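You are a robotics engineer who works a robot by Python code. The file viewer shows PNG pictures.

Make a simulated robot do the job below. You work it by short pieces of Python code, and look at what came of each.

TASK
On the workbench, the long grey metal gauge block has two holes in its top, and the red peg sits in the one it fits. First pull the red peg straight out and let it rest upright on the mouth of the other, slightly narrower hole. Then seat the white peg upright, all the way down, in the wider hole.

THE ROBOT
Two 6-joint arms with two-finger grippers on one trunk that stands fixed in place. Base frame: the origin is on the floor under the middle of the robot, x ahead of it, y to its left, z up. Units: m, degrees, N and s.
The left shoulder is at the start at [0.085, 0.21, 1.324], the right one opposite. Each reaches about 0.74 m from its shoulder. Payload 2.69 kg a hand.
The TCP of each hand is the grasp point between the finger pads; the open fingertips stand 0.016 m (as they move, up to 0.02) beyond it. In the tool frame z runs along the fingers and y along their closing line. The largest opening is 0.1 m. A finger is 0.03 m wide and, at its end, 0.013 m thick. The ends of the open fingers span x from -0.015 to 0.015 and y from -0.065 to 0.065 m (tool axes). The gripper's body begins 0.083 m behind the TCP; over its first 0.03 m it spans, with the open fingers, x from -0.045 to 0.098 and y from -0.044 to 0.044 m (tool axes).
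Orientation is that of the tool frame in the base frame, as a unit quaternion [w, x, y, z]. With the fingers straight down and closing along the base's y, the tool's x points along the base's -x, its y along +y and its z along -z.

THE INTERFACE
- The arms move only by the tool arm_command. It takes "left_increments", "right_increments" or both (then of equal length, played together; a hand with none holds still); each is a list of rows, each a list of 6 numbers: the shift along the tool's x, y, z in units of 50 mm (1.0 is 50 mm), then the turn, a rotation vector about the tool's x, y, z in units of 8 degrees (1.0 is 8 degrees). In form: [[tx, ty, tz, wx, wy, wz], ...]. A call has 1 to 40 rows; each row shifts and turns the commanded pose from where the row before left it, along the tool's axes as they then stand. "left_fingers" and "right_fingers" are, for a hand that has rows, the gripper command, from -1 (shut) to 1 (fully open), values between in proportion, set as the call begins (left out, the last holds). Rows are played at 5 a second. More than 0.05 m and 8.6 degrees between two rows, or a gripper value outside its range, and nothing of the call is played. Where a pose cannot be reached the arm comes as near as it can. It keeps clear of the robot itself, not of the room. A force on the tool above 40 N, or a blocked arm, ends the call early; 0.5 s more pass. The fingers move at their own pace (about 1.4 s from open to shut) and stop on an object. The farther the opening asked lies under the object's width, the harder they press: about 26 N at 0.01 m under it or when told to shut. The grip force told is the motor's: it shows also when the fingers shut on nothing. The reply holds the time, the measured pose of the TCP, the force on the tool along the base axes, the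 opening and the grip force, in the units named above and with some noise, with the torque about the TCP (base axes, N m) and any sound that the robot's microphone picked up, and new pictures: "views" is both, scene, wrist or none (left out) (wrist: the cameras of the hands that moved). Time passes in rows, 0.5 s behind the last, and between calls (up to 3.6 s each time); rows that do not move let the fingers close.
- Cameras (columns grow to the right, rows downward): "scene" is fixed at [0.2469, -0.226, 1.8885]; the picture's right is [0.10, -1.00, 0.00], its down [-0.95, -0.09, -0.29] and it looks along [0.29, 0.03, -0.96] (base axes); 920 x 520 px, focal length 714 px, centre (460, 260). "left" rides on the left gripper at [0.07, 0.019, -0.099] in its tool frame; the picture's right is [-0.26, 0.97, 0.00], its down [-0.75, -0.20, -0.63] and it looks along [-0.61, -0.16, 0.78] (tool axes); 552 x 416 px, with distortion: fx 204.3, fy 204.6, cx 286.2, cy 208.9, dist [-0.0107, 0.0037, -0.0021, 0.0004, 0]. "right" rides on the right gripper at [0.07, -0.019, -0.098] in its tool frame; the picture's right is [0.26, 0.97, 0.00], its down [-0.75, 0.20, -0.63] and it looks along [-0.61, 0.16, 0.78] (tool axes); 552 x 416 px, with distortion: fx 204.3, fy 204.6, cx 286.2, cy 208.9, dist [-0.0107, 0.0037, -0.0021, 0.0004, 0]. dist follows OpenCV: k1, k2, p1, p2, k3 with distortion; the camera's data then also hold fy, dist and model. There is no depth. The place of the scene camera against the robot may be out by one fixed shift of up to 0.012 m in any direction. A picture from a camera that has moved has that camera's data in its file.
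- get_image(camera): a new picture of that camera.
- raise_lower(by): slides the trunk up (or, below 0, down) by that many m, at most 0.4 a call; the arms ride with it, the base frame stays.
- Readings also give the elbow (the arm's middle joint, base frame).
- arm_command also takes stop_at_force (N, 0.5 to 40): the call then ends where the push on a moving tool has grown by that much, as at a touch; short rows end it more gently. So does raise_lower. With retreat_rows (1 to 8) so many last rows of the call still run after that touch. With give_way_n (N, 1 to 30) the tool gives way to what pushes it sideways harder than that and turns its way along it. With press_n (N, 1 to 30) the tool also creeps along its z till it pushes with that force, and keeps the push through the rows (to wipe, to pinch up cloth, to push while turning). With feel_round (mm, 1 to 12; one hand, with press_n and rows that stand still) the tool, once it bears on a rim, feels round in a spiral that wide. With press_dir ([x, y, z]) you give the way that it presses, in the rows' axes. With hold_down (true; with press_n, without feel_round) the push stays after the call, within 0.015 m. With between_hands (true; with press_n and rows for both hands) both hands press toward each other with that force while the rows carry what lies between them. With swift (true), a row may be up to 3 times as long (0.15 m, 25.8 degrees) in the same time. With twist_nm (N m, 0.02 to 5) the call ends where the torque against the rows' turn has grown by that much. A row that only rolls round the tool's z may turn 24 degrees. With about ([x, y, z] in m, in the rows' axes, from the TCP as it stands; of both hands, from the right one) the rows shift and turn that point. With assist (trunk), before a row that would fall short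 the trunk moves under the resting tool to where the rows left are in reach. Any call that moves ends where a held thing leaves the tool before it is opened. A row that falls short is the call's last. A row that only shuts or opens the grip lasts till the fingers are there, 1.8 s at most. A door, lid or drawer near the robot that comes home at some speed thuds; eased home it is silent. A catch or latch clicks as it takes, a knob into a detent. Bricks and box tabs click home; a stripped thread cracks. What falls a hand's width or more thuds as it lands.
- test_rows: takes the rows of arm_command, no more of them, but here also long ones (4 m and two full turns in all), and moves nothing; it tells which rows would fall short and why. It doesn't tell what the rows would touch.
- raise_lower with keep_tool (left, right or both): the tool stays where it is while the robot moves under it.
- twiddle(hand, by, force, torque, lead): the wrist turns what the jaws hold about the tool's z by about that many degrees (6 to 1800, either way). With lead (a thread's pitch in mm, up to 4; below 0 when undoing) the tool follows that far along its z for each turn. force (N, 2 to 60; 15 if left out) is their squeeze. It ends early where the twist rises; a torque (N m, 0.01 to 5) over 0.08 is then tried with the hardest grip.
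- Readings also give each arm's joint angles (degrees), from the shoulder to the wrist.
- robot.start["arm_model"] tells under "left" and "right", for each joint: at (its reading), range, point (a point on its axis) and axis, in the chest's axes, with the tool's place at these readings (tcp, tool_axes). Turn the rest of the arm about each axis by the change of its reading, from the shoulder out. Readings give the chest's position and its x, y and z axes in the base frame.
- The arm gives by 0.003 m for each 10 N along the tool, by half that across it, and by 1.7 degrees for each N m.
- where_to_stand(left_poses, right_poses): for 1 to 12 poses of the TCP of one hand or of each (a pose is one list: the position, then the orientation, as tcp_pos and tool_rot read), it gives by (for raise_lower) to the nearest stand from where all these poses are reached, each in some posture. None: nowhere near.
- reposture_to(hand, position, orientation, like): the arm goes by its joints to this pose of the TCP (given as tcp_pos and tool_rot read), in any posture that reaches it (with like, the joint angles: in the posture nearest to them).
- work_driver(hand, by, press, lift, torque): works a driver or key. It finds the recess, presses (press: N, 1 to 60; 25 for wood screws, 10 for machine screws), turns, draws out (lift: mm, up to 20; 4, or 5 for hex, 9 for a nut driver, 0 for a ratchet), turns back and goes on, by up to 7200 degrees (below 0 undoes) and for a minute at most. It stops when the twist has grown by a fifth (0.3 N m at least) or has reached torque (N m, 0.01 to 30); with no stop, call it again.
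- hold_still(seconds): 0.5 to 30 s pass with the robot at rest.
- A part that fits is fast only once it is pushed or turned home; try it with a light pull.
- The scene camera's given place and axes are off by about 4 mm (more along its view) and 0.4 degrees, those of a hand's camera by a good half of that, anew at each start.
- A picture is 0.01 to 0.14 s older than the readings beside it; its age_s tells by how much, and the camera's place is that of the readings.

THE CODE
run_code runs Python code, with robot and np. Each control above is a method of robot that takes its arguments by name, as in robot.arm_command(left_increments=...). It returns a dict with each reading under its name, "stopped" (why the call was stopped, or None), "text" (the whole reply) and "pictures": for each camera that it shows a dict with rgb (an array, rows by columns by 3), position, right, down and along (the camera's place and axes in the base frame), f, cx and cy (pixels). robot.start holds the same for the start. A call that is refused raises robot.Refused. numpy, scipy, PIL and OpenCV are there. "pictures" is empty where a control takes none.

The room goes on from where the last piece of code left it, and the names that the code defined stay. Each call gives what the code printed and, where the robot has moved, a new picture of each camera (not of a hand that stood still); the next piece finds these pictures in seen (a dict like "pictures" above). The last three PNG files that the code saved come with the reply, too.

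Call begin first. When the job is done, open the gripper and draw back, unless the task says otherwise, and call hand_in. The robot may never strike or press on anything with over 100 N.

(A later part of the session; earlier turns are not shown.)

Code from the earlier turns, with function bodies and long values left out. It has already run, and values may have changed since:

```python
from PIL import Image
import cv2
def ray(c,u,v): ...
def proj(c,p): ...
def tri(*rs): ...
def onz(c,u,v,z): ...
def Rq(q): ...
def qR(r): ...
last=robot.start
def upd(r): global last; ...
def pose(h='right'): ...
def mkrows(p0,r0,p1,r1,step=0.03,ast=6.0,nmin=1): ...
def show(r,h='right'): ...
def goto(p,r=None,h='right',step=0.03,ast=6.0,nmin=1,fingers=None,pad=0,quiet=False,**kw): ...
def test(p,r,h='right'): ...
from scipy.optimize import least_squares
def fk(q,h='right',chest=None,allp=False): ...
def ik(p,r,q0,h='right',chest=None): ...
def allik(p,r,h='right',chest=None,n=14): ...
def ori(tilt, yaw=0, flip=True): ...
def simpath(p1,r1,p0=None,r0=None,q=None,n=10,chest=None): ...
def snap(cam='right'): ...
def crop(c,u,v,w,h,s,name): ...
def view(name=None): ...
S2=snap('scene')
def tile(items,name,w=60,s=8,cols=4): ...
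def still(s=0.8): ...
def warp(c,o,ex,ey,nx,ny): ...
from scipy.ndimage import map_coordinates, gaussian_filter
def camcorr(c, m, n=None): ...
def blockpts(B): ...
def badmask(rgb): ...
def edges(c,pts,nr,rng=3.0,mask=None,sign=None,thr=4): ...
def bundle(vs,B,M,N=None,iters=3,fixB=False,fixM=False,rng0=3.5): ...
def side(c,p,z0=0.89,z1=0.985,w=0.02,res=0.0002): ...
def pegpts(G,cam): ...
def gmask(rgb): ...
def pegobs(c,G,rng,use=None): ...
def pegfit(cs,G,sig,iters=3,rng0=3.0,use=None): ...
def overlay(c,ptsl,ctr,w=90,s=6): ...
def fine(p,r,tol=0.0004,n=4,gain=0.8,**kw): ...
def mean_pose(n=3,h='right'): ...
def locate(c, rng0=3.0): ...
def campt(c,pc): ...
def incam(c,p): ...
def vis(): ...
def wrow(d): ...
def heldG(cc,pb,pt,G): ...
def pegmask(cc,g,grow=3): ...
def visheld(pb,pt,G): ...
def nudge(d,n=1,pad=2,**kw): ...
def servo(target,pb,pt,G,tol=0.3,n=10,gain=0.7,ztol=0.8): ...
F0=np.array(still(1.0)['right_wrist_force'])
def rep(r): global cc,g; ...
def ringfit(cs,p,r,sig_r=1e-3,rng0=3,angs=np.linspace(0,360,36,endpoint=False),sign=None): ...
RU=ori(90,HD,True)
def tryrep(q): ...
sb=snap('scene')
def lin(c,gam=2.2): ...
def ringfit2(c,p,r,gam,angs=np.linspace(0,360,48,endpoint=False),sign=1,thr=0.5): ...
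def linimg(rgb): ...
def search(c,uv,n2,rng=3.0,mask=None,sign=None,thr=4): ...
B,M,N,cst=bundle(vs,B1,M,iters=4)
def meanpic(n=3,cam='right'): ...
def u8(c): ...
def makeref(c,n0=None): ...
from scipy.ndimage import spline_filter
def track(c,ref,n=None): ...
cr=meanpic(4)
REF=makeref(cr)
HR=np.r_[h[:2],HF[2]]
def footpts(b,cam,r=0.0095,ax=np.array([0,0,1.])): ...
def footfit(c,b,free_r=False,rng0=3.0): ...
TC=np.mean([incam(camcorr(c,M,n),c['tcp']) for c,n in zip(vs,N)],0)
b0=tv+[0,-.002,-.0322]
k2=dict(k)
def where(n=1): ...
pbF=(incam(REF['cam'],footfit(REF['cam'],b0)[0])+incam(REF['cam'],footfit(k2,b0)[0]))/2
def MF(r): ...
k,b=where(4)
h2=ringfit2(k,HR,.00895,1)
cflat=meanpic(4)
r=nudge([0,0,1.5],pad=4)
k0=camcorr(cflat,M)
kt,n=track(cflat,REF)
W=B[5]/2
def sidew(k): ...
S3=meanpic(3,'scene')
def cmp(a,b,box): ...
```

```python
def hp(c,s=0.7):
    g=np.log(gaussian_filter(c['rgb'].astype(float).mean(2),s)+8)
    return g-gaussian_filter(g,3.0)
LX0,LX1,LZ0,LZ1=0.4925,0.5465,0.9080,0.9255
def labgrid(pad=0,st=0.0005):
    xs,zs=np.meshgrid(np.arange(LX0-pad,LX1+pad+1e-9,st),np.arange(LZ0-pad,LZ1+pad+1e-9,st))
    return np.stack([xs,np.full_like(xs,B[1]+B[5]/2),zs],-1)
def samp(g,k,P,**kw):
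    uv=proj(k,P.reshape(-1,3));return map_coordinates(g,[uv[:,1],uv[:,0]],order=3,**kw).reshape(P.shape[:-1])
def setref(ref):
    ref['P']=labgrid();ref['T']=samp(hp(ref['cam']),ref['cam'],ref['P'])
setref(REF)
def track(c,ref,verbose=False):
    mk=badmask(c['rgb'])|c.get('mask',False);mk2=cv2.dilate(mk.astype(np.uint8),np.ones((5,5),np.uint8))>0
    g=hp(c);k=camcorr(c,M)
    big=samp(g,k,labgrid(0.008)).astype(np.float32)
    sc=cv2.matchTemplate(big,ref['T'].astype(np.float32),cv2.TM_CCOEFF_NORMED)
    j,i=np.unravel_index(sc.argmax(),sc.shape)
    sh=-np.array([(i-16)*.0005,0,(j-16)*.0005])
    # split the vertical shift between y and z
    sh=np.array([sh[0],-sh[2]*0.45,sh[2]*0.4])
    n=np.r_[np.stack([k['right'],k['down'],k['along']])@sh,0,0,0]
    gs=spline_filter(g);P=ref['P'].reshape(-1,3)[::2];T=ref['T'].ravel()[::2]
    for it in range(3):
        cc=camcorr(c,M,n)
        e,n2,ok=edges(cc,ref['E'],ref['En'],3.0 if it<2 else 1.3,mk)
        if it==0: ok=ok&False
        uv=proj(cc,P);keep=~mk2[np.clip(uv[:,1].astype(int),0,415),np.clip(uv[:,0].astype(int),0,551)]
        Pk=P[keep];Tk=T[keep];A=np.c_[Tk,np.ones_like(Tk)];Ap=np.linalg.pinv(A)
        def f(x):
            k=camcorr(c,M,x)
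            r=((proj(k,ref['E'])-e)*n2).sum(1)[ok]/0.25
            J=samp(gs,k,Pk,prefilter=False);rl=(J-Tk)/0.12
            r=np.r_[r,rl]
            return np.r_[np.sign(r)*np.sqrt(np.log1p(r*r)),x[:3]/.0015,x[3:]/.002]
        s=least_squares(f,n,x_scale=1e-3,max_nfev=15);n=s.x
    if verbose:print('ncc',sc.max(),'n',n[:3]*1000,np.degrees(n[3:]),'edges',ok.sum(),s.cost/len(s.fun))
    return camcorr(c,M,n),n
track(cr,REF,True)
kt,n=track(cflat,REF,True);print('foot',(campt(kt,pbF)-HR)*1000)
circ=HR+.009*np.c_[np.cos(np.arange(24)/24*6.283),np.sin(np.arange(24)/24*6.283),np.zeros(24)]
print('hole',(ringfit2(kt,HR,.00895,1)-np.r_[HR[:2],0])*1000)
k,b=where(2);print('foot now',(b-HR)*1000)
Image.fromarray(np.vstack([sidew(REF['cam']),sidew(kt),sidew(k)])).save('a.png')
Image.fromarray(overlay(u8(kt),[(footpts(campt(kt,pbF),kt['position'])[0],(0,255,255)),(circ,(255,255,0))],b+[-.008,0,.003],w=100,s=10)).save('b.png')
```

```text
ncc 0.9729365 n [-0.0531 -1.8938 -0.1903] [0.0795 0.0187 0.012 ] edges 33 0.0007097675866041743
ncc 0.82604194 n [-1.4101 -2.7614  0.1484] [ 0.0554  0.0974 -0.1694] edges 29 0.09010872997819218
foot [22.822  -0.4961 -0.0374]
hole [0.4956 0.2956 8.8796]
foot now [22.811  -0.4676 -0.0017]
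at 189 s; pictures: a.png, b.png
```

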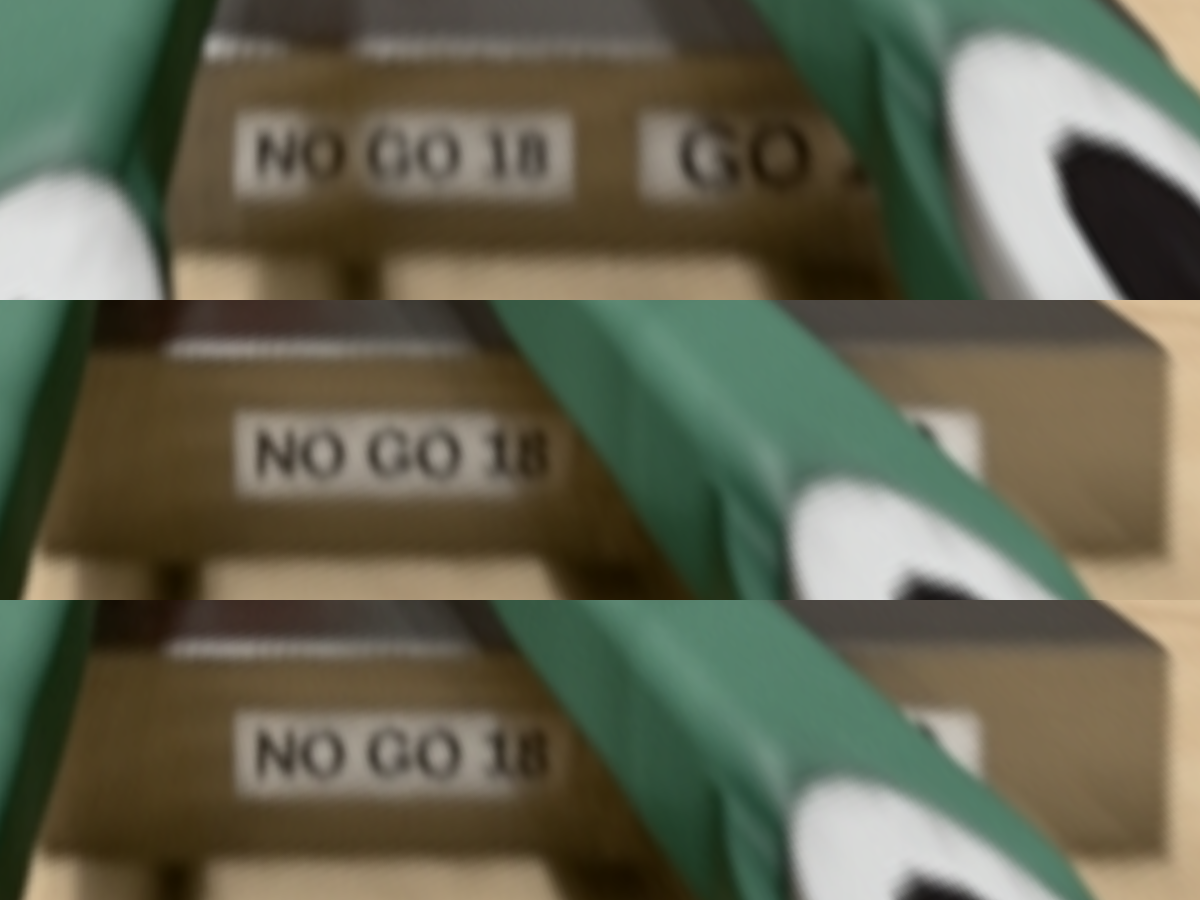

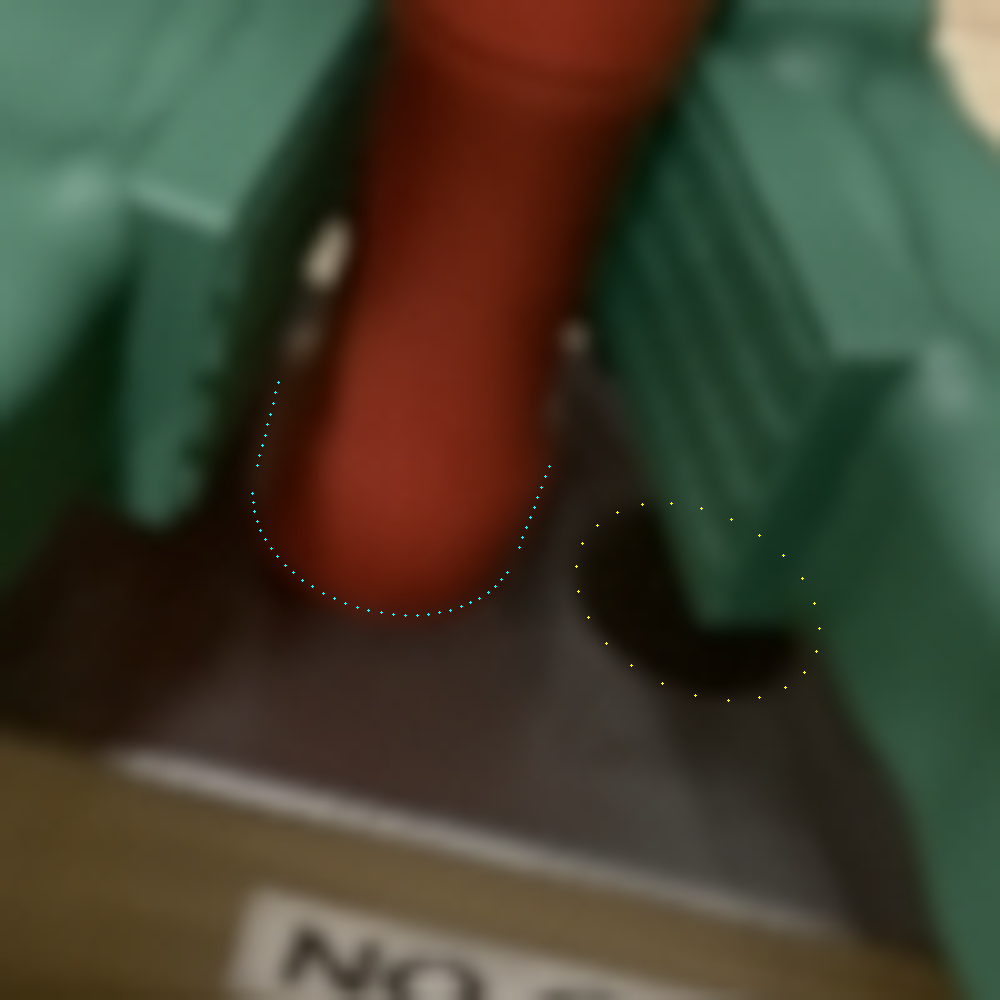

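```python
def wrot(w):  # world rotation in degrees -> row
    return [0,0,0,*map(float,pose()[1].inv().apply(np.array(w,float))/8)]
def about(): return list(map(float,pose()[1].inv().apply([0,-0.001,-0.0322])))
def rock(w,pad=2): return upd(robot.arm_command(right_increments=[wrot(np.array(w)/2)]*2+[[0]*6]*pad,about=about()))
def cop(n=12):
    Ts=[];Fs=[]
    for i in range(n):
        r=still(0.5);Ts.append(r['right_torque']);Fs.append(MF(r))
    T=np.mean(Ts,0)-T0;F=np.mean(Fs,0)-F0;pz=-0.0322
    return np.array([(pz*F[0]-T[1])/F[2],(T[0]+pz*F[1])/F[2]])*1000,F
def press(Ft=6,n=8):
    for i in range(n):
        Fz=MF(still(0.6))[2]-F0[2]
        if abs(Fz-Ft)<1.5:break
        nudge([0,0,float(np.clip(-(Ft-Fz)*0.2,-0.8,0.8))])
def tiltnow(): return np.degrees((pose()[1]*RU.inv()).as_rotvec())
nudge([0,0,2.5],n=2)
Ts=[];Fs=[]
for i in range(24):
    r=still(0.5);Ts.append(r['right_torque']);Fs.append(MF(r))
T0=np.mean(Ts,0);F0=np.mean(Fs,0);print('free',T0,F0,np.std(Ts,0),np.std(Fs,0))
press(6,14);print('level',tiltnow(),*cop())
for w in ([1,0,0],[-2,0,0],[1,0,0],[0,1,0],[0,-2,0],[0,1,0]):
    rock(w);press(6);k,b=where();print(w,np.round(tiltnow(),2),*cop(),np.round((b-HR)*1000,2),'refit',np.round((footfit(k,b)[0]-b)*1000,2))
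```

```text
free [-0.0008 -0.0029  0.0079] [ 0.0158 -0.0221 -0.1417] [0.0147 0.0262 0.0269] [0.2122 0.2057 0.1894]
level [-0.3933 -0.1893  0.5617] [ 2.7767 -4.2637] [ 0.4042 -0.4437  4.4667]
[1, 0, 0] [ 0.47 -0.21  0.39] [-0.0473 -9.4583] [0.41   0.0388 6.035 ] [22.29 -0.08 -0.04] refit [ 0.31 -0.61  0.  ]
[-2, 0, 0] [-1.26 -0.05  0.27] [-0.3343  6.5794] [ 0.8833 -1.1596  6.5617] [22.04 -0.69 -0.16] refit [0.35 0.14 0.  ]
[1, 0, 0] [-0.45 -0.13  0.27] [-1.8274 -4.9714] [-0.6517 -0.8479  6.0742] [21.96 -0.12 -0.01] refit [ 0.27 -0.21  0.  ]
[0, 1, 0] [-0.38  0.9   0.27] [ 7.3393 -6.1632] [-0.2792  0.1146  6.2775] [22.19 -0.08 -0.12] refit [ 0.34 -0.07  0.  ]
[0, -2, 0] [-0.32 -0.59  0.16] [-7.501  -1.6775] [ 0.0325 -0.4254  4.75  ] [22.23 -0.05 -0.09] refit [ 0.26 -0.31  0.  ]
[0, 1, 0] [-0.4  -0.07  0.1 ] [ 2.4618 -4.6308] [0.4508 0.1037 6.12  ] [22.39  0.13 -0.23] refit [ 0.31 -0.37  0.  ]
at 265 s; pictures: scene, right
```

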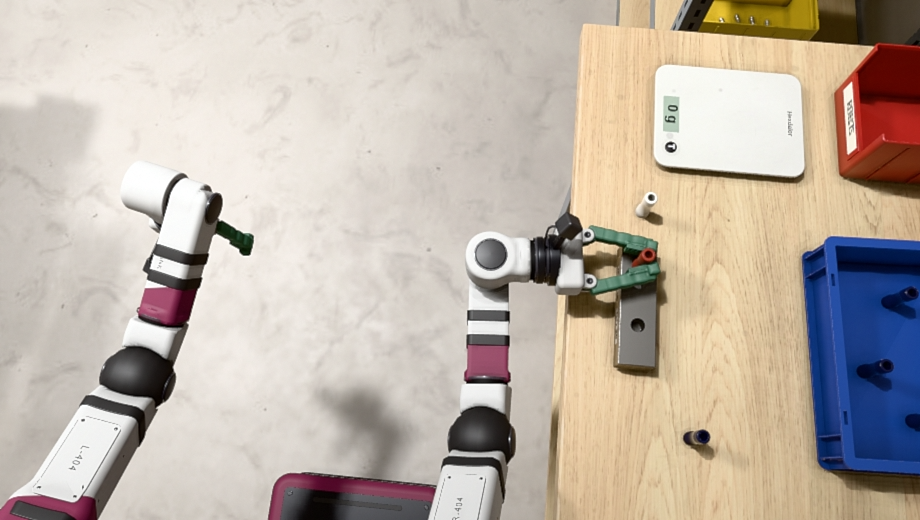

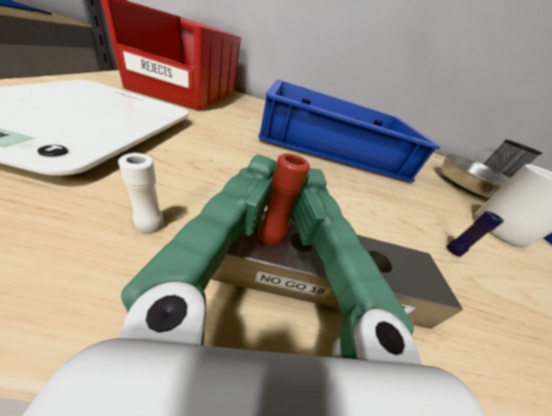

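```python
nudge([0,0,4],n=2);rock([-0.2,0,0])
def moveto(off,it=2):
    for i in range(it):
        k,b=where();d=(HR+np.array(off)/1000-b)*1000
        nudge(d,n=max(1,int(np.linalg.norm(d)/4)))
res=[];ims=[]
for off in ([0,-22,3],[0,-12,12],[0,0,22],[4,-20,5],[-4,-20,5]):
    moveto(off,1);c=meanpic(4);k,n=track(c,REF,True);b=campt(k,pbF)
    hh=ringfit2(k,HR,.00895,1)
    print(off,'foot',np.round((b-HR)*1000,2),'hole',np.round((hh-np.r_[HR[:2],0])*1000,2),'refit',np.round((footfit(k,b)[0]-b)*1000,2),np.round(tiltnow(),2))
    res.append((k,hh));ims.append(overlay(u8(k),[(footpts(b,k['position'])[0],(0,255,255)),(circ,(255,255,0))],HR+[0,-.008,0],w=64,s=6))
Image.fromarray(np.hstack(ims)).save('a.png')
```

```text
ncc 0.82448417 n [-0.2534 -1.8652  0.0245] [ 0.0399 -0.0006  0.0594] edges 30 0.12273756874724
[0, -22, 3] foot [ -0.6  -22.4    3.07] hole [ 0.01 -0.18  8.85] refit [-0.08  0.25  0.  ] [-0.24  0.22  0.16]
ncc 0.8704594 n [-0.2807 -1.0517  1.057 ] [0.0378 0.0549 0.0059] edges 31 0.0797985681524065
[0, -12, 12] foot [  1.24 -12.77  12.27] hole [ 0.06 -0.16  8.93] refit [-0.07  0.32  0.  ] [-0.24  0.22  0.39]
ncc 0.95970243 n [ 0.9293 -1.2287  0.6089] [0.0554 0.0164 0.0916] edges 32 0.016256829392594832
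[0, 0, 22] foot [-0.49  1.59 21.35] hole [0.04 0.   8.98] refit [-0.05  0.59  0.  ] [-0.24  0.22  0.39]
ncc 0.8292488 n [ 0.063  -2.3147 -0.568 ] [-0.013   0.1927  0.0159] edges 29 0.11523040679601511
[4, -20, 5] foot [  2.98 -21.08   5.31] hole [ 0.01 -0.16  8.86] refit [-0.07  0.34  0.  ] [-0.18  0.16  0.22]
ncc 0.8304327 n [-0.5592 -2.5667  0.3609] [-0.0445  0.0944 -0.0017] edges 32 0.08692008192235454
[-4, -20, 5] foot [ -3.08 -19.38   4.83] hole [-0.05  0.    8.79] refit [-0.08  0.31  0.  ] [-0.24  0.22  0.16]
at 273 s; pictures: scene, right, a.png
```

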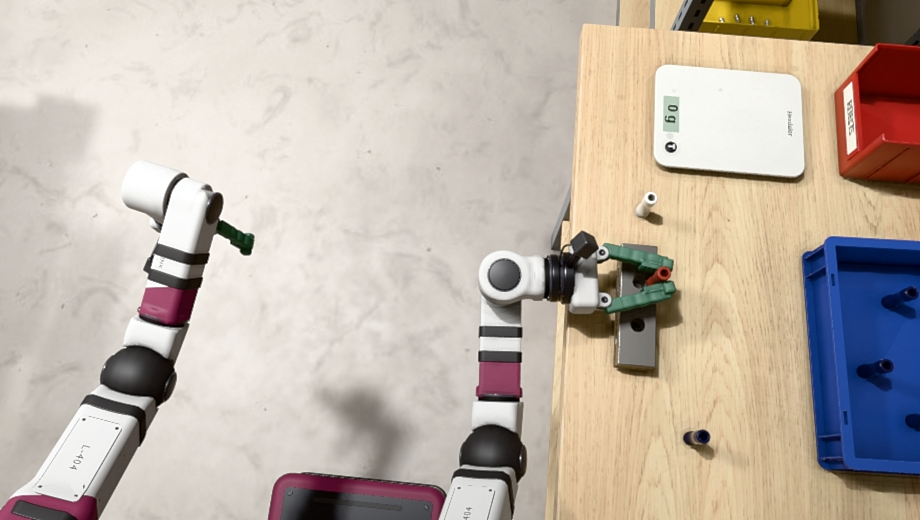

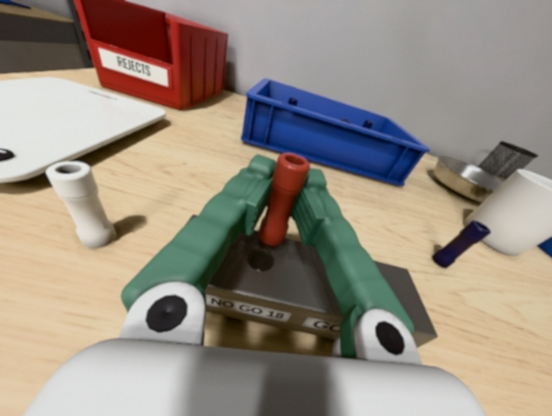

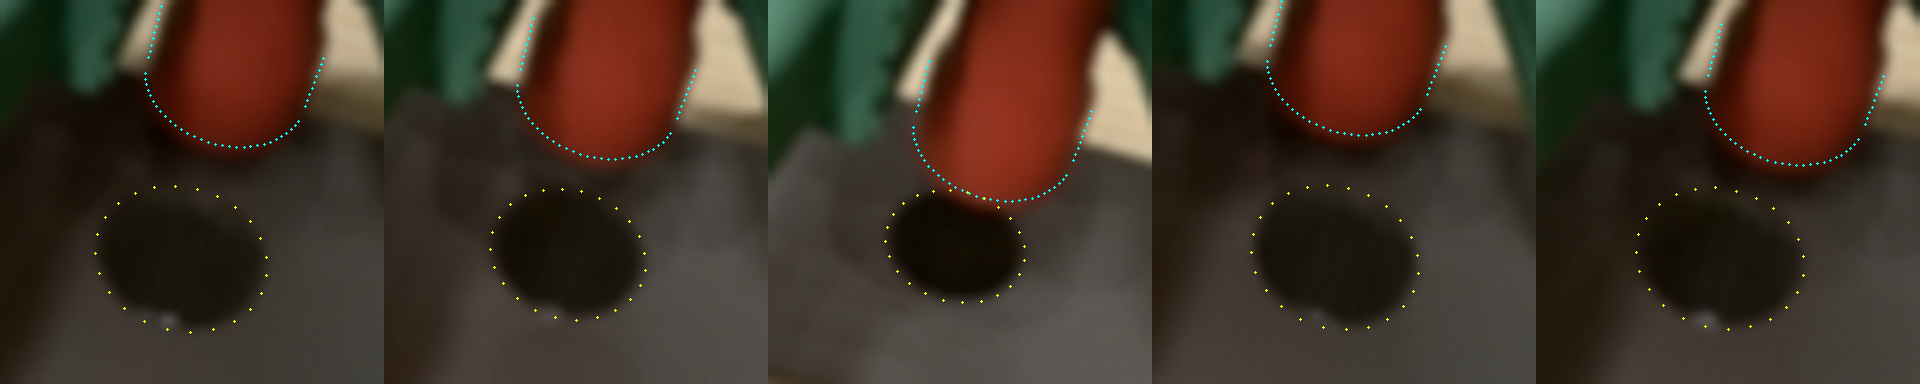

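```python
k=res[-1][0];pbF=incam(k,campt(k,pbF)+np.array([-0.07,0.31,0])/1000)
HC=HR+np.array([0,-0.1,0])/1000
def onplane(k,b):
    o=k['position'];return o+(b-o)*(HC[2]-o[2])/(b[2]-o[2])
def state(n=1):
    k,b=where(n);return k,(b-HC)*1000,(onplane(k,b)-HC)*1000
rock([-0.35,-0.35,0])
moveto([0,0,3],2)
def setdown(off,tol=0.17,n=25,verbose=False):
    off=np.array(off,float)
    for i in range(n):
        Fz=MF(still(0.8))[2]-F0[2]
        k,d,dp=state()
        touch=Fz>0.9
        cur=dp[:2] if touch else d[:2]
        e=off-cur;ok=np.linalg.norm(e)<tol
        if verbose:print('  ',np.round(d,2),np.round(dp[:2],2),round(Fz,2))
        if touch and ok:break
        if touch: dz=0.3 if Fz>2.0 else 0
        else: dz=-float(np.clip(d[2]*0.6,0.25,1.0))
        nudge([e[0]*.6,e[1]*.6,dz])
    print('set',i,'d',np.round(d,2),'plane',np.round(dp[:2],2),'Fz',round(Fz,2),'tilt',np.round(tiltnow(),2))
    return k,d,dp
k,d,dp=setdown([0,0],verbose=True)
def rocktest(ws=([1,0,0],[-2,0,0],[1,0,0],[0,1,0],[0,-2,0],[0,1,0]),Ft=5):
    for w in ws:
        rock(w);press(Ft);cp,F=cop();k,d,dp=state()
        print(w,'tilt',np.round(tiltnow()[:2],2),'cop',np.round(cp,1),'F',np.round(F,1),'d',np.round(d,2),'plane',np.round(dp[:2],2))
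press(5);print(cop(),state()[1:])
rocktest()
```

```text
[0.3  0.13 3.62] [ 0.05 -3.56] -0.07
   [-0.28 -0.02  3.24] [-0.5  -3.32] 0.2
   [0.11 0.69 1.63] [-0.01 -0.97] 0.0
   [0.67 0.65 1.1 ] [ 0.6  -0.47] -0.12
   [ 0.47 -0.06 -0.16] [0.48 0.11] -0.03
   [-0.35 -0.25 -0.43] [-0.32  0.19] 0.15
   [-0.33 -0.22 -0.41] [-0.3   0.19] 0.02
   [-0.34 -0.25 -0.44] [-0.31  0.2 ] -0.02
   [-0.22 -0.24 -0.43] [-0.19  0.19] 0.52
   [ 0.51 -0.02 -0.35] [0.53 0.33] 2.75
   [ 0.69  0.04 -0.31] [0.71 0.36] 1.16
   [-0.18 -0.07 -0.4 ] [-0.16  0.34] 0.74
   [-0.21 -0.1  -0.39] [-0.18  0.3 ] 1.06
   [ 0.08 -1.11 -0.56] [ 0.12 -0.55] -0.03
   [-0.37 -0.98 -0.55] [-0.33 -0.42] 2.17
   [-0.32 -0.83 -0.53] [-0.29 -0.29] 1.86
   [-0.27 -0.69 -0.49] [-0.24 -0.19] 1.53
   [ 0.84  0.82 -0.13] [0.85 0.96] 0.95
   [-0.12  0.46 -0.44] [-0.09  0.9 ] 0.95
   [ 0.16 -0.33 -0.35] [0.18 0.03] 0.4
   [ 0.17 -0.37 -0.35] [ 0.19 -0.01] 0.73
   [ 0.17 -0.41 -0.37] [ 0.19 -0.04] 0.64
   [-0.37 -0.31 -0.32] [-0.35  0.01] 2.92
   [-0.36 -0.33 -0.33] [-0.33  0.  ] 2.81
   [-0.33 -0.34 -0.34] [-0.31  0.01] 0.84
set 24 d [-0.33 -0.34 -0.34] plane [-0.31  0.01] Fz 0.84 tilt [-0.67 -0.37  0.27]
(array([-7.4585,  3.2718]), array([ 0.3625, -0.7704,  4.5258])) (array([-0.4501,  0.4766, -0.441 ]), array([-0.42  ,  0.9269,  0.    ]))
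[1, 0, 0] tilt [-0.04 -0.4 ] cop [-8.9 -1.7] F [ 0.3 -0.3  5.4] d [-0.49  0.38 -0.54] plane [-0.45  0.92]
[-2, 0, 0] tilt [-1.7  -0.42] cop [-2.4  6.8] F [ 0.4 -1.1  5. ] d [-0.6   0.87 -0.3 ] plane [-0.58  1.18]
[1, 0, 0] tilt [-0.9 -0.5] cop [-8.6  1.6] F [ 0.2 -0.5  5.8] d [-0.68  0.66 -0.56] plane [-0.64  1.23]
[0, 1, 0] tilt [-0.78  0.71] cop [5.8 4.9] F [-0.5 -0.1  4.2] d [-0.2   0.02 -0.53] plane [-0.15  0.56]
[0, -2, 0] tilt [-0.92 -1.36] cop [-7.6 -0.3] F [-0.5 -0.5  4.6] d [ 0.05  0.31 -0.41] plane [0.07 0.73]
[0, 1, 0] tilt [-0.67 -0.37] cop [-5.4  1.6] F [ 0.3 -0.6  4.3] d [-0.05  0.36 -0.59] plane [-0.01  0.96]
at 370 s; pictures: scene, right
```

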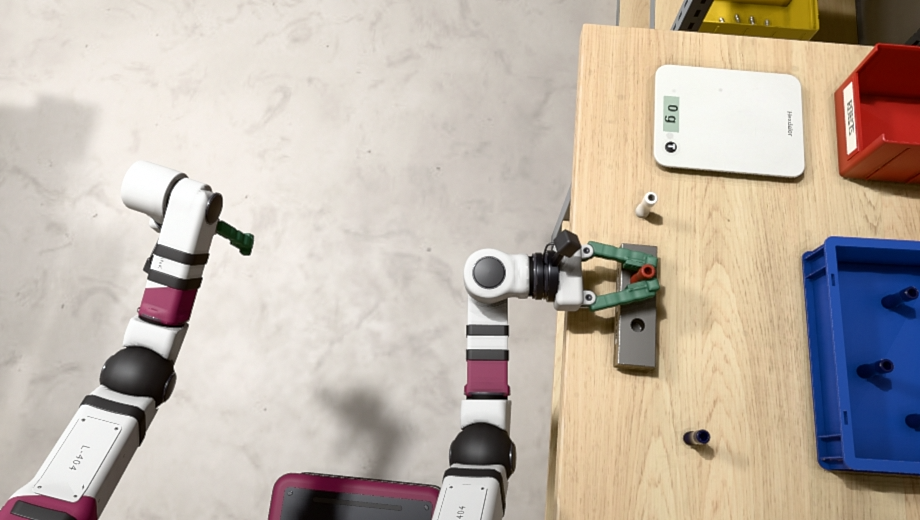

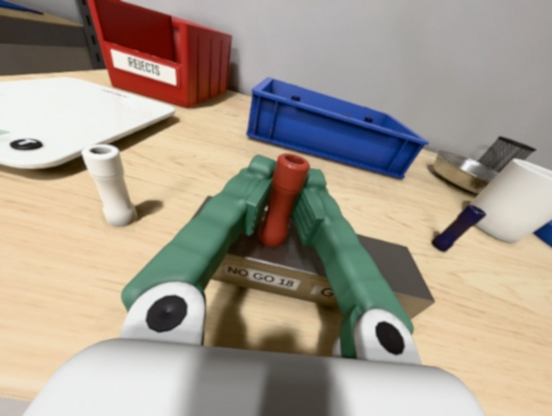

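```python
def tiltto(t):
    d=np.r_[np.array(t)-tiltnow()[:2],0];rock(d)
def probe(t,Ft=5,n=14):
    tiltto(t);press(Ft);cp,F=cop(n);k,d,dp=state()
    print('tilt',np.round(tiltnow()[:2],2),'cop',np.round(cp-[0,-1.0],1),'F',np.round(F,1),'d',np.round(d,2),'plane',np.round(dp[:2],2))
for t in ([-0.5,0.1],[0.3,0.1],[1.0,0.1],[2.0,0.1],[-0.5,0.1]):probe(t)
nudge([0,-1.5,1.8]);setdown([0,-0.8],tol=0.35)
for t in ([-0.5,0.1],[-1.3,0.1],[-2.0,0.1],[-3.0,0.1],[-0.5,0.1]):probe(t)
```

```text
tilt [-0.58  0.2 ] cop [7.3 3.7] F [ 0.2 -0.4  4. ] d [ 0.1   0.71 -0.59] plane [0.15 1.31]
tilt [0.11 0.  ] cop [9.2 2.9] F [ 0.  -0.1  3.6] d [ 0.14  0.31 -0.65] plane [0.19 0.96]
tilt [1.14 0.16] cop [4.9 3.3] F [ 0.2 -0.6  5.6] d [-0.19  0.67 -0.68] plane [-0.14  1.31]
tilt [1.94 0.2 ] cop [9.6 2.7] F [-0.2 -0.4  4.6] d [ 0.1   0.76 -0.81] plane [0.16 1.51]
tilt [-0.33 -0.24] cop [6.  4.9] F [ 0.  -0.   3.9] d [ 0.18  0.25 -0.68] plane [0.23 0.93]
set 24 d [-0.3  -1.05 -0.94] plane [-0.23 -0.11] Fz 0.46 tilt [-0.34 -0.01  0.27]
tilt [-0.53  0.26] cop [8.5 4.8] F [-0.3 -0.5  4.4] d [ 0.32 -0.76 -1.  ] plane [0.4  0.26]
tilt [-1.14 -0.16] cop [4.8 3. ] F [ 0.1 -0.3  4.5] d [ 0.13 -0.43 -0.77] plane [0.19 0.36]
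tilt [-1.84  0.03] cop [6.9 2.3] F [ 0.3 -0.3  4.5] d [-0.23 -0.54 -0.9 ] plane [-0.16  0.42]
tilt [-3.16  0.03] cop [7.3 4.9] F [ 0.3 -0.3  4.9] d [-0.33 -0.52 -0.89] plane [-0.26  0.46]
tilt [-0.59  0.32] cop [4.8 3.1] F [ 0.1 -0.4  4.4] d [-0.39 -0.32 -0.92] plane [-0.32  0.61]
at 499 s; pictures: scene, right
```

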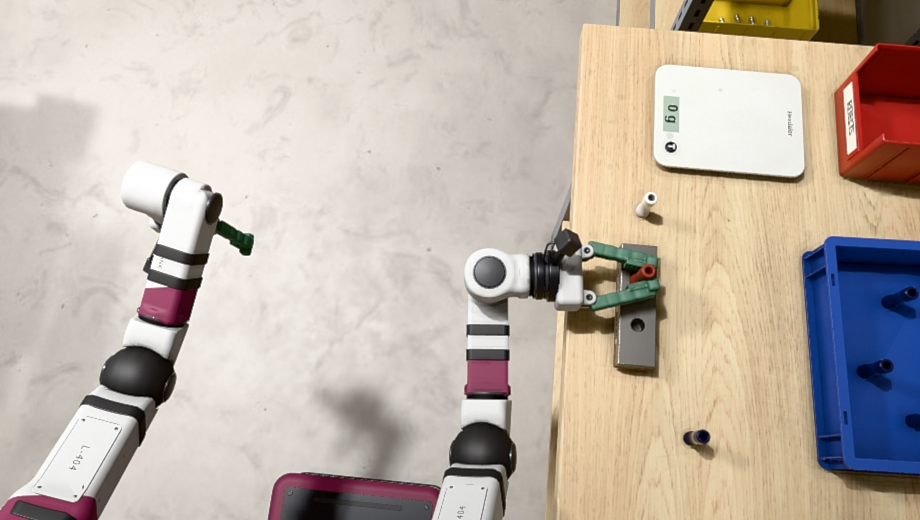

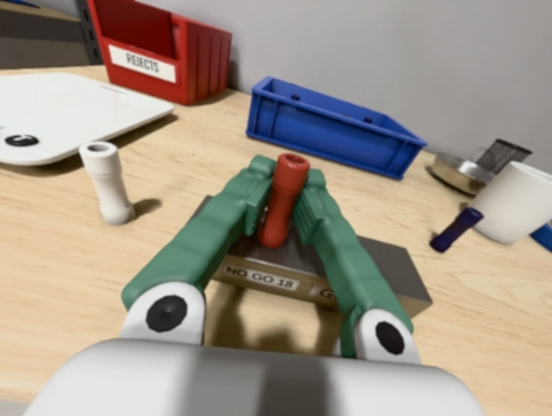

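```python
k,b=where(3);show(last)
kr=dict(k);kr['rgb']=res[-1][0]['rgb']
Image.fromarray(np.hstack([overlay(u8(kk),[(footpts(b,kk['position'])[0],(0,255,255)),(circ,(255,255,0))],b+[0,0,.028],w=130,s=7) for kk in (kr,k)])).save('a.png')
S4=meanpic(3,'scene')
tile([(u8(S3),645,262),(u8(S4),643,277)],'b.png',w=70,s=10,cols=2)
print((footfit(k,b+[0,.003,0])[0]-b)*1000)
```

```text
t 498.6 stopped None pos [0.5205, -0.4364, 0.9629] rot [0.481, 0.521, -0.473, 0.523] F [1.0, -0.8, 3.4] T [-0.01, -0.05, -0.02] gap 0.0106 gf 26.1 J [35.8, 11.4, 0.0, 61.2, -77.9, -89.5, -96.4]
[0.1026 2.0854 0.    ]
at 499 s; pictures: a.png, b.png
```

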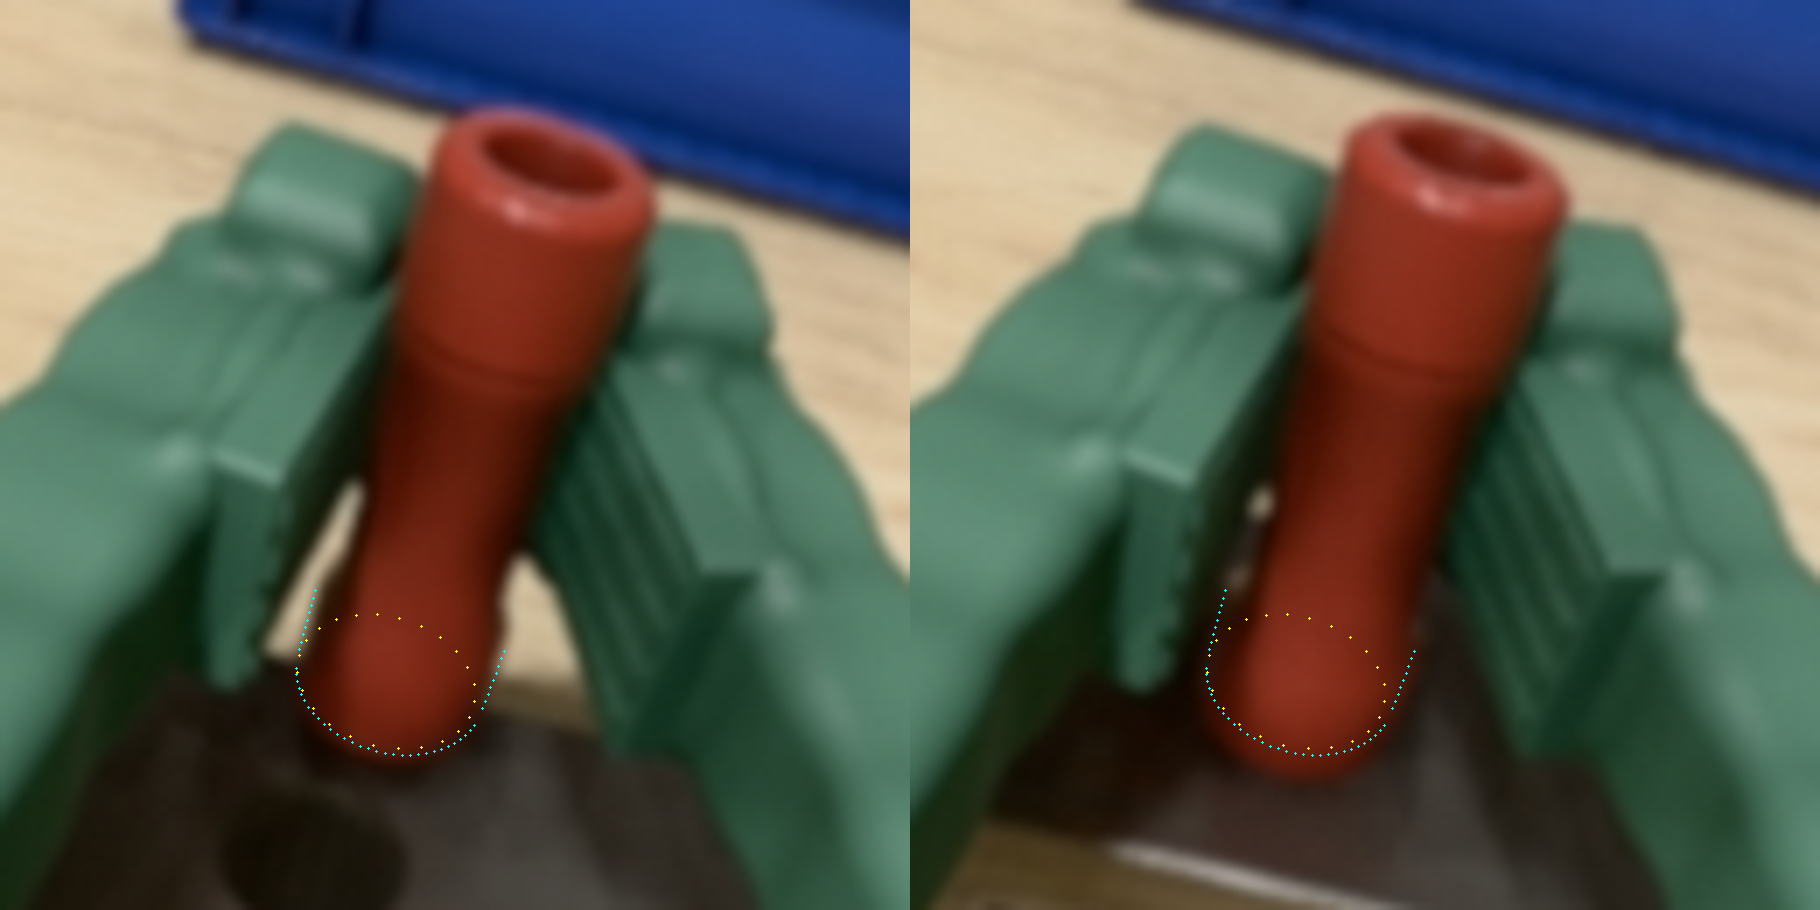

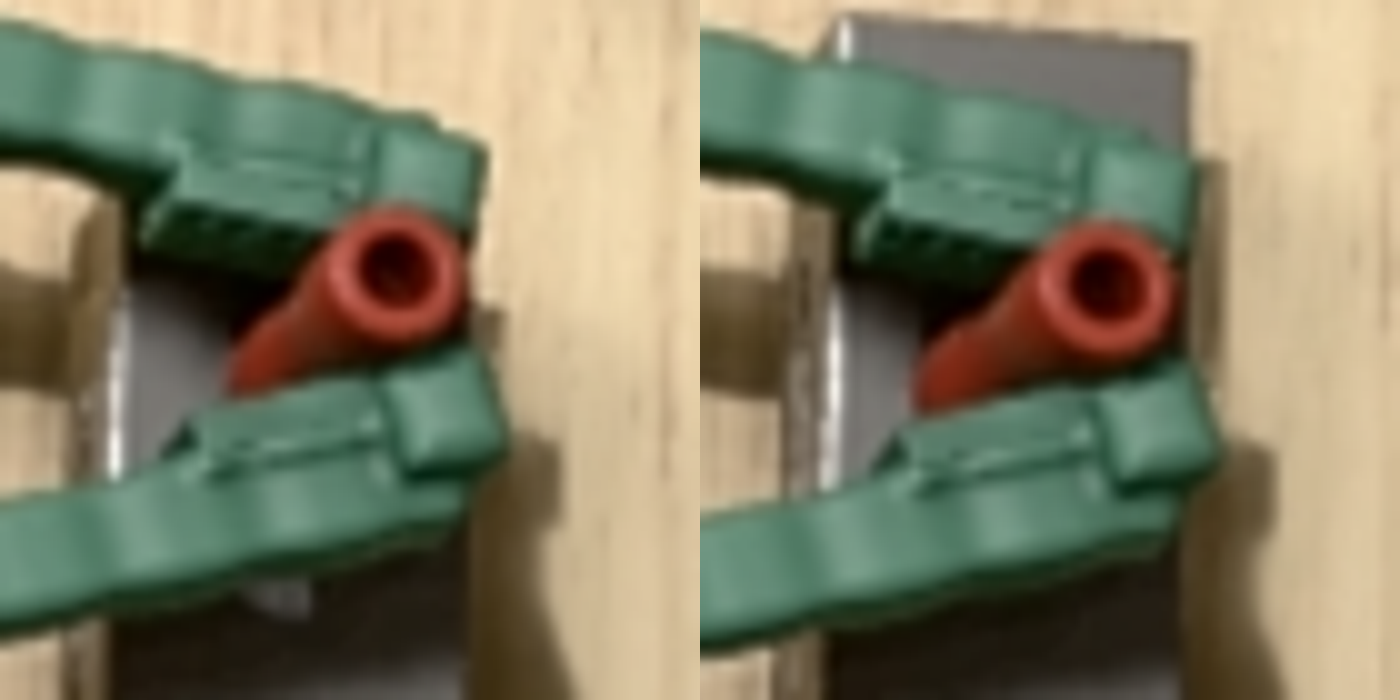

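```python
kc=k;bc=onplane(k,footfit(k,b+[0,.002,0])[0]);print('foot now',(bc-HC)*1000)
nudge([0,0,5],n=2)
def headpts(t,cam,rh,rb,fil=0.0012,ax=np.array([0,0,1.])):
    d=np.array(cam)-t;d-=ax*(d@ax);Dh=np.linalg.norm(d);d/=Dh;s=np.cross(ax,d)
    pts=[];tg=[];nr=[]
    for a in np.radians(np.linspace(100,260,27)):
        n=np.cos(a)*d+np.sin(a)*s;tt=np.cross(ax,n);p=t-ax*fil+(rh-fil)*n
        m=np.cross(tt,np.array(cam)-p);m/=np.linalg.norm(m);m*=np.sign(m@n)
        pts.append(p+m*fil);tg.append(tt);nr.append(m)
    a0=np.arccos(rh/Dh)
    for a in (a0,-a0):
        n=np.cos(a)*d+np.sin(a)*s
        for hh in np.linspace(.002,.011,7):pts.append(t-ax*hh+rh*n);nr.append(n);tg.append(ax)
    for a in np.radians(np.linspace(-70,70,13)):
        n=np.cos(a)*d+np.sin(a)*s;pts.append(t+rb*n);nr.append(n);tg.append(np.cross(ax,n))
    return np.array(pts),np.array(tg),np.array(nr)
RH,RB=0.0085,0.0051
def headfit(c,t,free=False,rng0=3.0):
    x=np.r_[t[:2],RH,RB];z=t[2];x0=x.copy()
    for it in range(4):
        pts,tg,nr=headpts(np.r_[x[:2],z],c['position'],x[2],x[3])
        uv=proj(c,pts);t2=proj(c,pts+tg*1e-4)-uv;t2/=np.linalg.norm(t2,axis=1)[:,None]
        n2=np.c_[t2[:,1],-t2[:,0]];n2*=np.sign(((proj(c,pts+nr*1e-4)-uv)*n2).sum(1))[:,None]
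        e,n2,ok=search(c,uv,n2,rng0 if it==0 else 1.5)
        def f(x):
            r=((proj(c,headpts(np.r_[x[:2],z],c['position'],x[2],x[3])[0])-e)*n2).sum(1)[ok]/0.3
            return np.r_[np.sign(r)*np.sqrt(np.log1p(r*r)),(x[2:]-x0[2:])/(1e-3 if free else 1e-6)]
        s=least_squares(f,x,x_scale=1e-3);x=s.x
    return np.r_[x[:2],z],x[2:],s.cost/ok.sum()
bf=onplane(kt,footfit(kt,campt(kt,pbF))[0])
for H in (0.056,0.057,0.058):
    t,rr_,cst=headfit(kt,bf+[0,0,H],True);print(H,(t-bf)*1000,rr_*1000,cst)
    t2_,rr_,cst=headfit(kc,bc+[0,-.002,H],True);print('   now',(t2_-bc)*1000,rr_*1000,cst)
t=headfit(kt,bf+[0,0,.057])[0];t2_=headfit(kc,bc+[0,-.002,.057])[0]
Image.fromarray(np.hstack([overlay(u8(kk),[(footpts(bb,kk['position'])[0],(0,255,255)),(headpts(tt,kk['position'],RH,RB)[0],(255,255,0))],bb+[0,0,.032],w=120,s=7) for kk,bb,tt in ((kt,bf,t),(kc,bc,t2_))])).save('a.png')
```

```text
foot now [-0.2161  2.6852  0.    ]
0.056 [-0.2918 -1.9312 56.    ] [8.9668 5.2295] 0.1537971822622932
   now [ 0.1717 -3.5493 56.    ] [9.0352 3.944 ] 0.3242820375714582
0.057 [-0.1461  0.338  57.    ] [8.7752 5.1294] 0.1562761780366156
   now [ 0.3512 -1.287  57.    ] [8.8084 3.9061] 0.3381665088088295
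0.058 [ 0.6165 -1.6646 58.    ] [8.1406 8.2828] 0.6272614104113995
   now [ 0.378  -2.2555 58.    ] [8.8655 6.1225] 0.3738955644401774
at 499 s; pictures: scene, right, a.png
```

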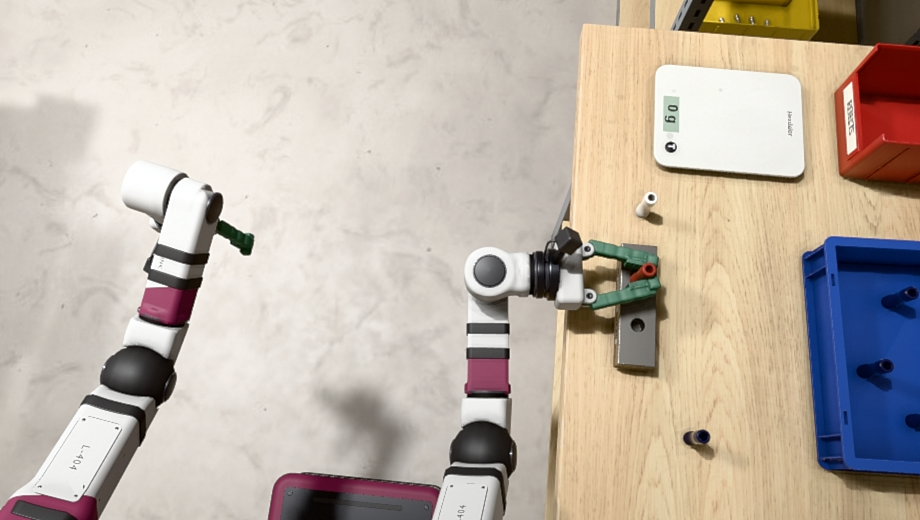

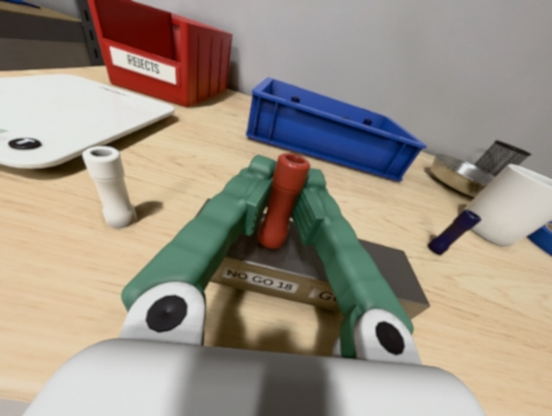

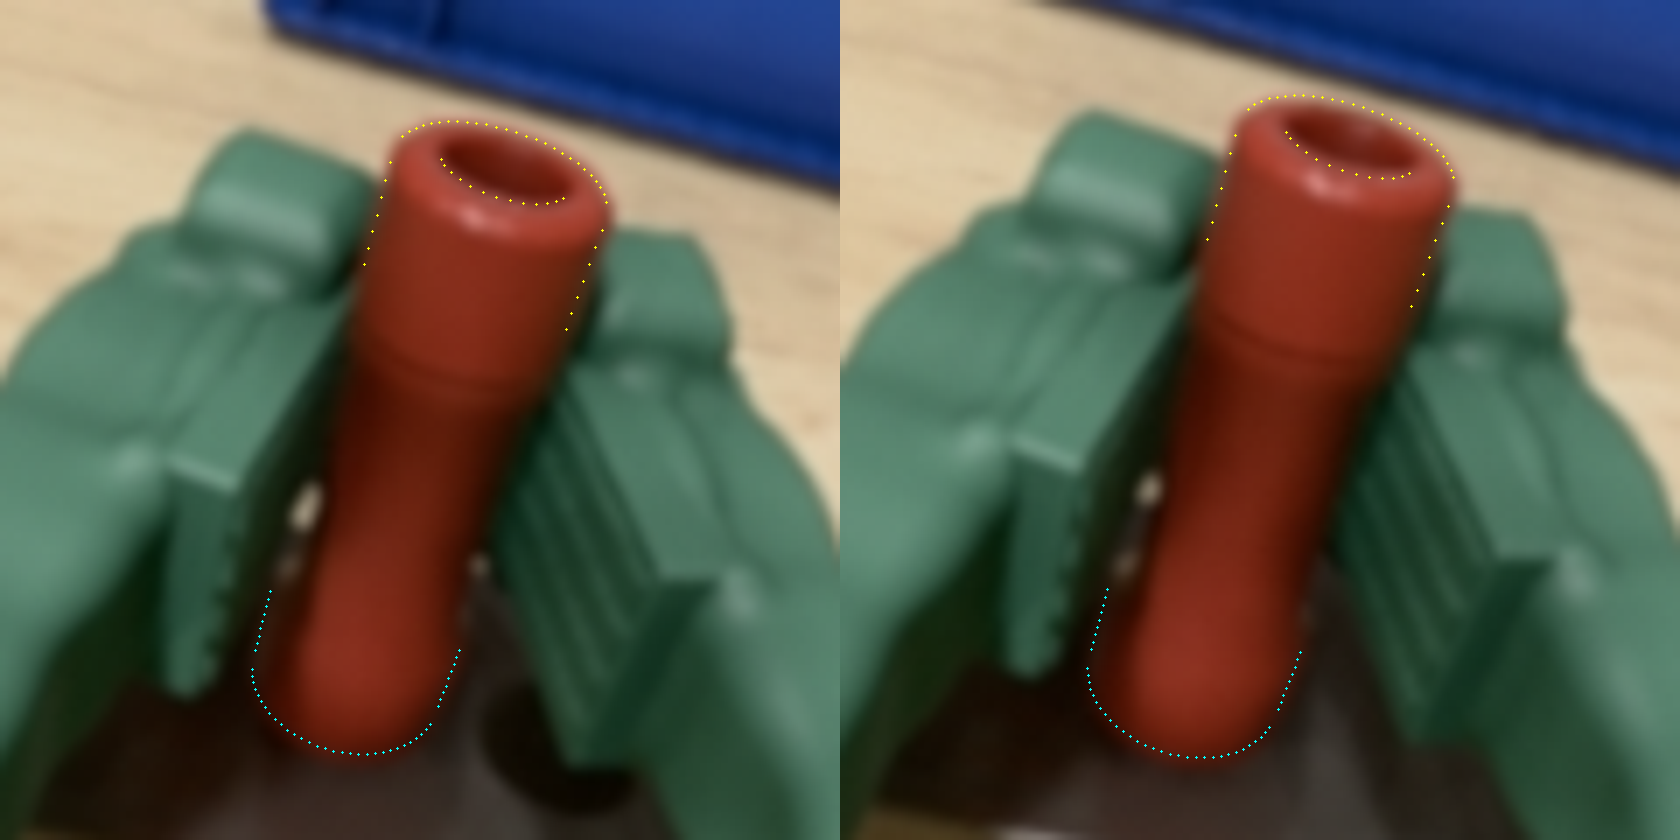

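```python
pbF=incam(kc,bc)
moveto([27,0,5],1);tiltto([-3.3,-0.1]);moveto([27,0,2.5],1)
def touch(Ft=2.0,step=0.6,n=15):
    for i in range(n):
        r=nudge([0,0,-step],pad=4)
        if MF(r)[2]-F0[2]>Ft:break
    return MF(r)
print(touch())
def probe(t,Ft=5,n=10):
    global pbF
    tiltto(t);press(Ft);cp,F=cop(n);k,b=where();bb=footfit(k,b)[0]
    print('tilt',np.round(tiltnow()[:2],2),'cop',np.round(cp,1),'F',np.round(F,1),'d',np.round((b-HC)*1000,2),'refit',np.round((bb-b)*1000,2),'tcp-foot',np.round((campt(k,TC)-bb)*1000,1))
probe([-3.3,-0.1])
```

```text
[-0.45  0.99  2.58]
tilt [-3.43 -0.26] cop [-2.2 -7.1] F [ 0.3 -0.2  4.6] d [26.7   0.09  0.52] refit [-0.02 -0.08  0.  ] tcp-foot [-0.2 -0.5 31.3]
at 517 s; pictures: scene, right
```

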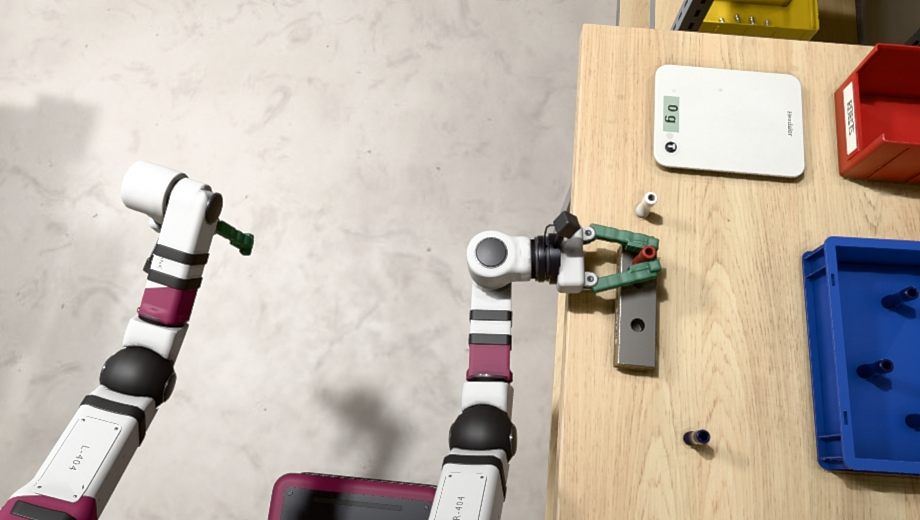

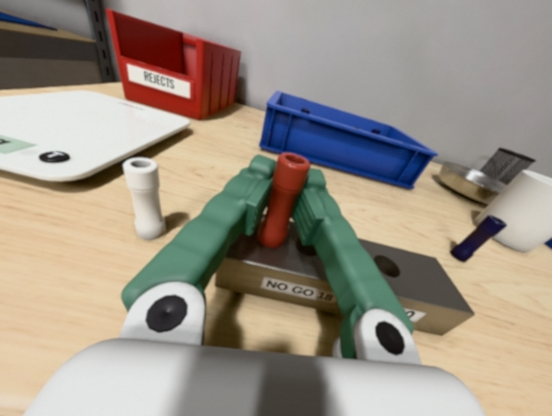

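```python
probe([-4.5,-0.1])
probe([-5.5,-0.1])
```

```text
tilt [-4.58 -0.2 ] cop [-2.9  7.8] F [ 0.7 -0.3  5. ] d [26.52  0.    0.47] refit [-0.06  0.42  0.  ] tcp-foot [-0.1 -0.4 31.3]
tilt [-5.56 -0.19] cop [-1.5  8.9] F [ 0.3 -0.4  5.4] d [26.42 -0.14  0.51] refit [0.01 0.79 0.  ] tcp-foot [-0.2 -0.2 31.3]
at 531 s; pictures: scene
```

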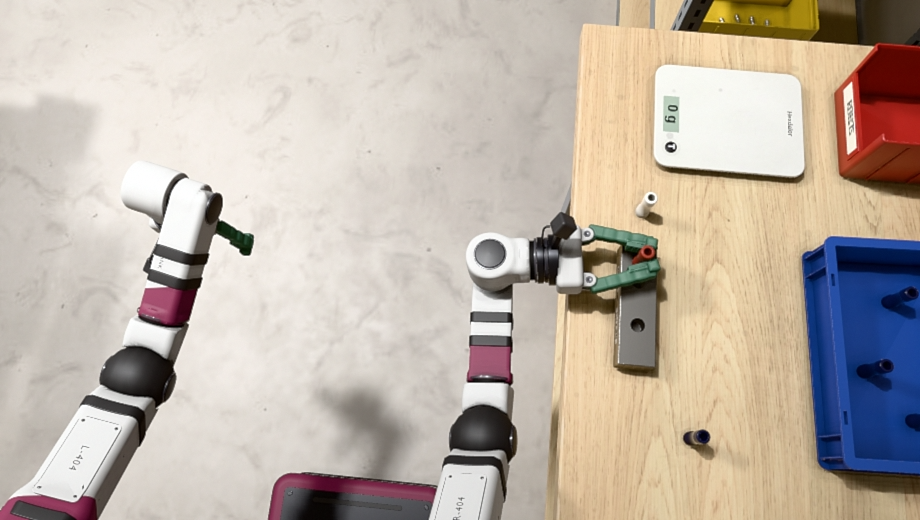

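```python
tiltto([-4.4,0.0]);press(1.5);print(tiltnow(),MF(still(1)))
r=upd(robot.arm_command(right_increments=[[0]*6]*5,right_fingers=-0.69));show(r);print([l for l in r['text'].split('\n') if 'sound' in l])
k,b=where(2);bb=footfit(k,onplane(k,b))[0];print((bb-HC)*1000,(headfit(k,bb+[0,0,.057])[0]-bb)*1000)
```

```text
[-4.1386  0.1636  0.1634] [ 0.19 -0.28  2.73]
t 537.3 stopped None pos [0.5469, -0.4392, 0.9639] rot [0.495, 0.507, -0.455, 0.539] F [-0.5, -0.3, -0.5] T [-0.02, 0.0, -0.04] gap 0.0154 gf 0.1 J [41.1, 12.1, 0.0, 47.6, -80.9, -87.7, -88.3]
[]
[27.977  -0.3284  0.    ] [-1.2421 -0.9125 57.    ]
at 537 s; pictures: scene, right
```

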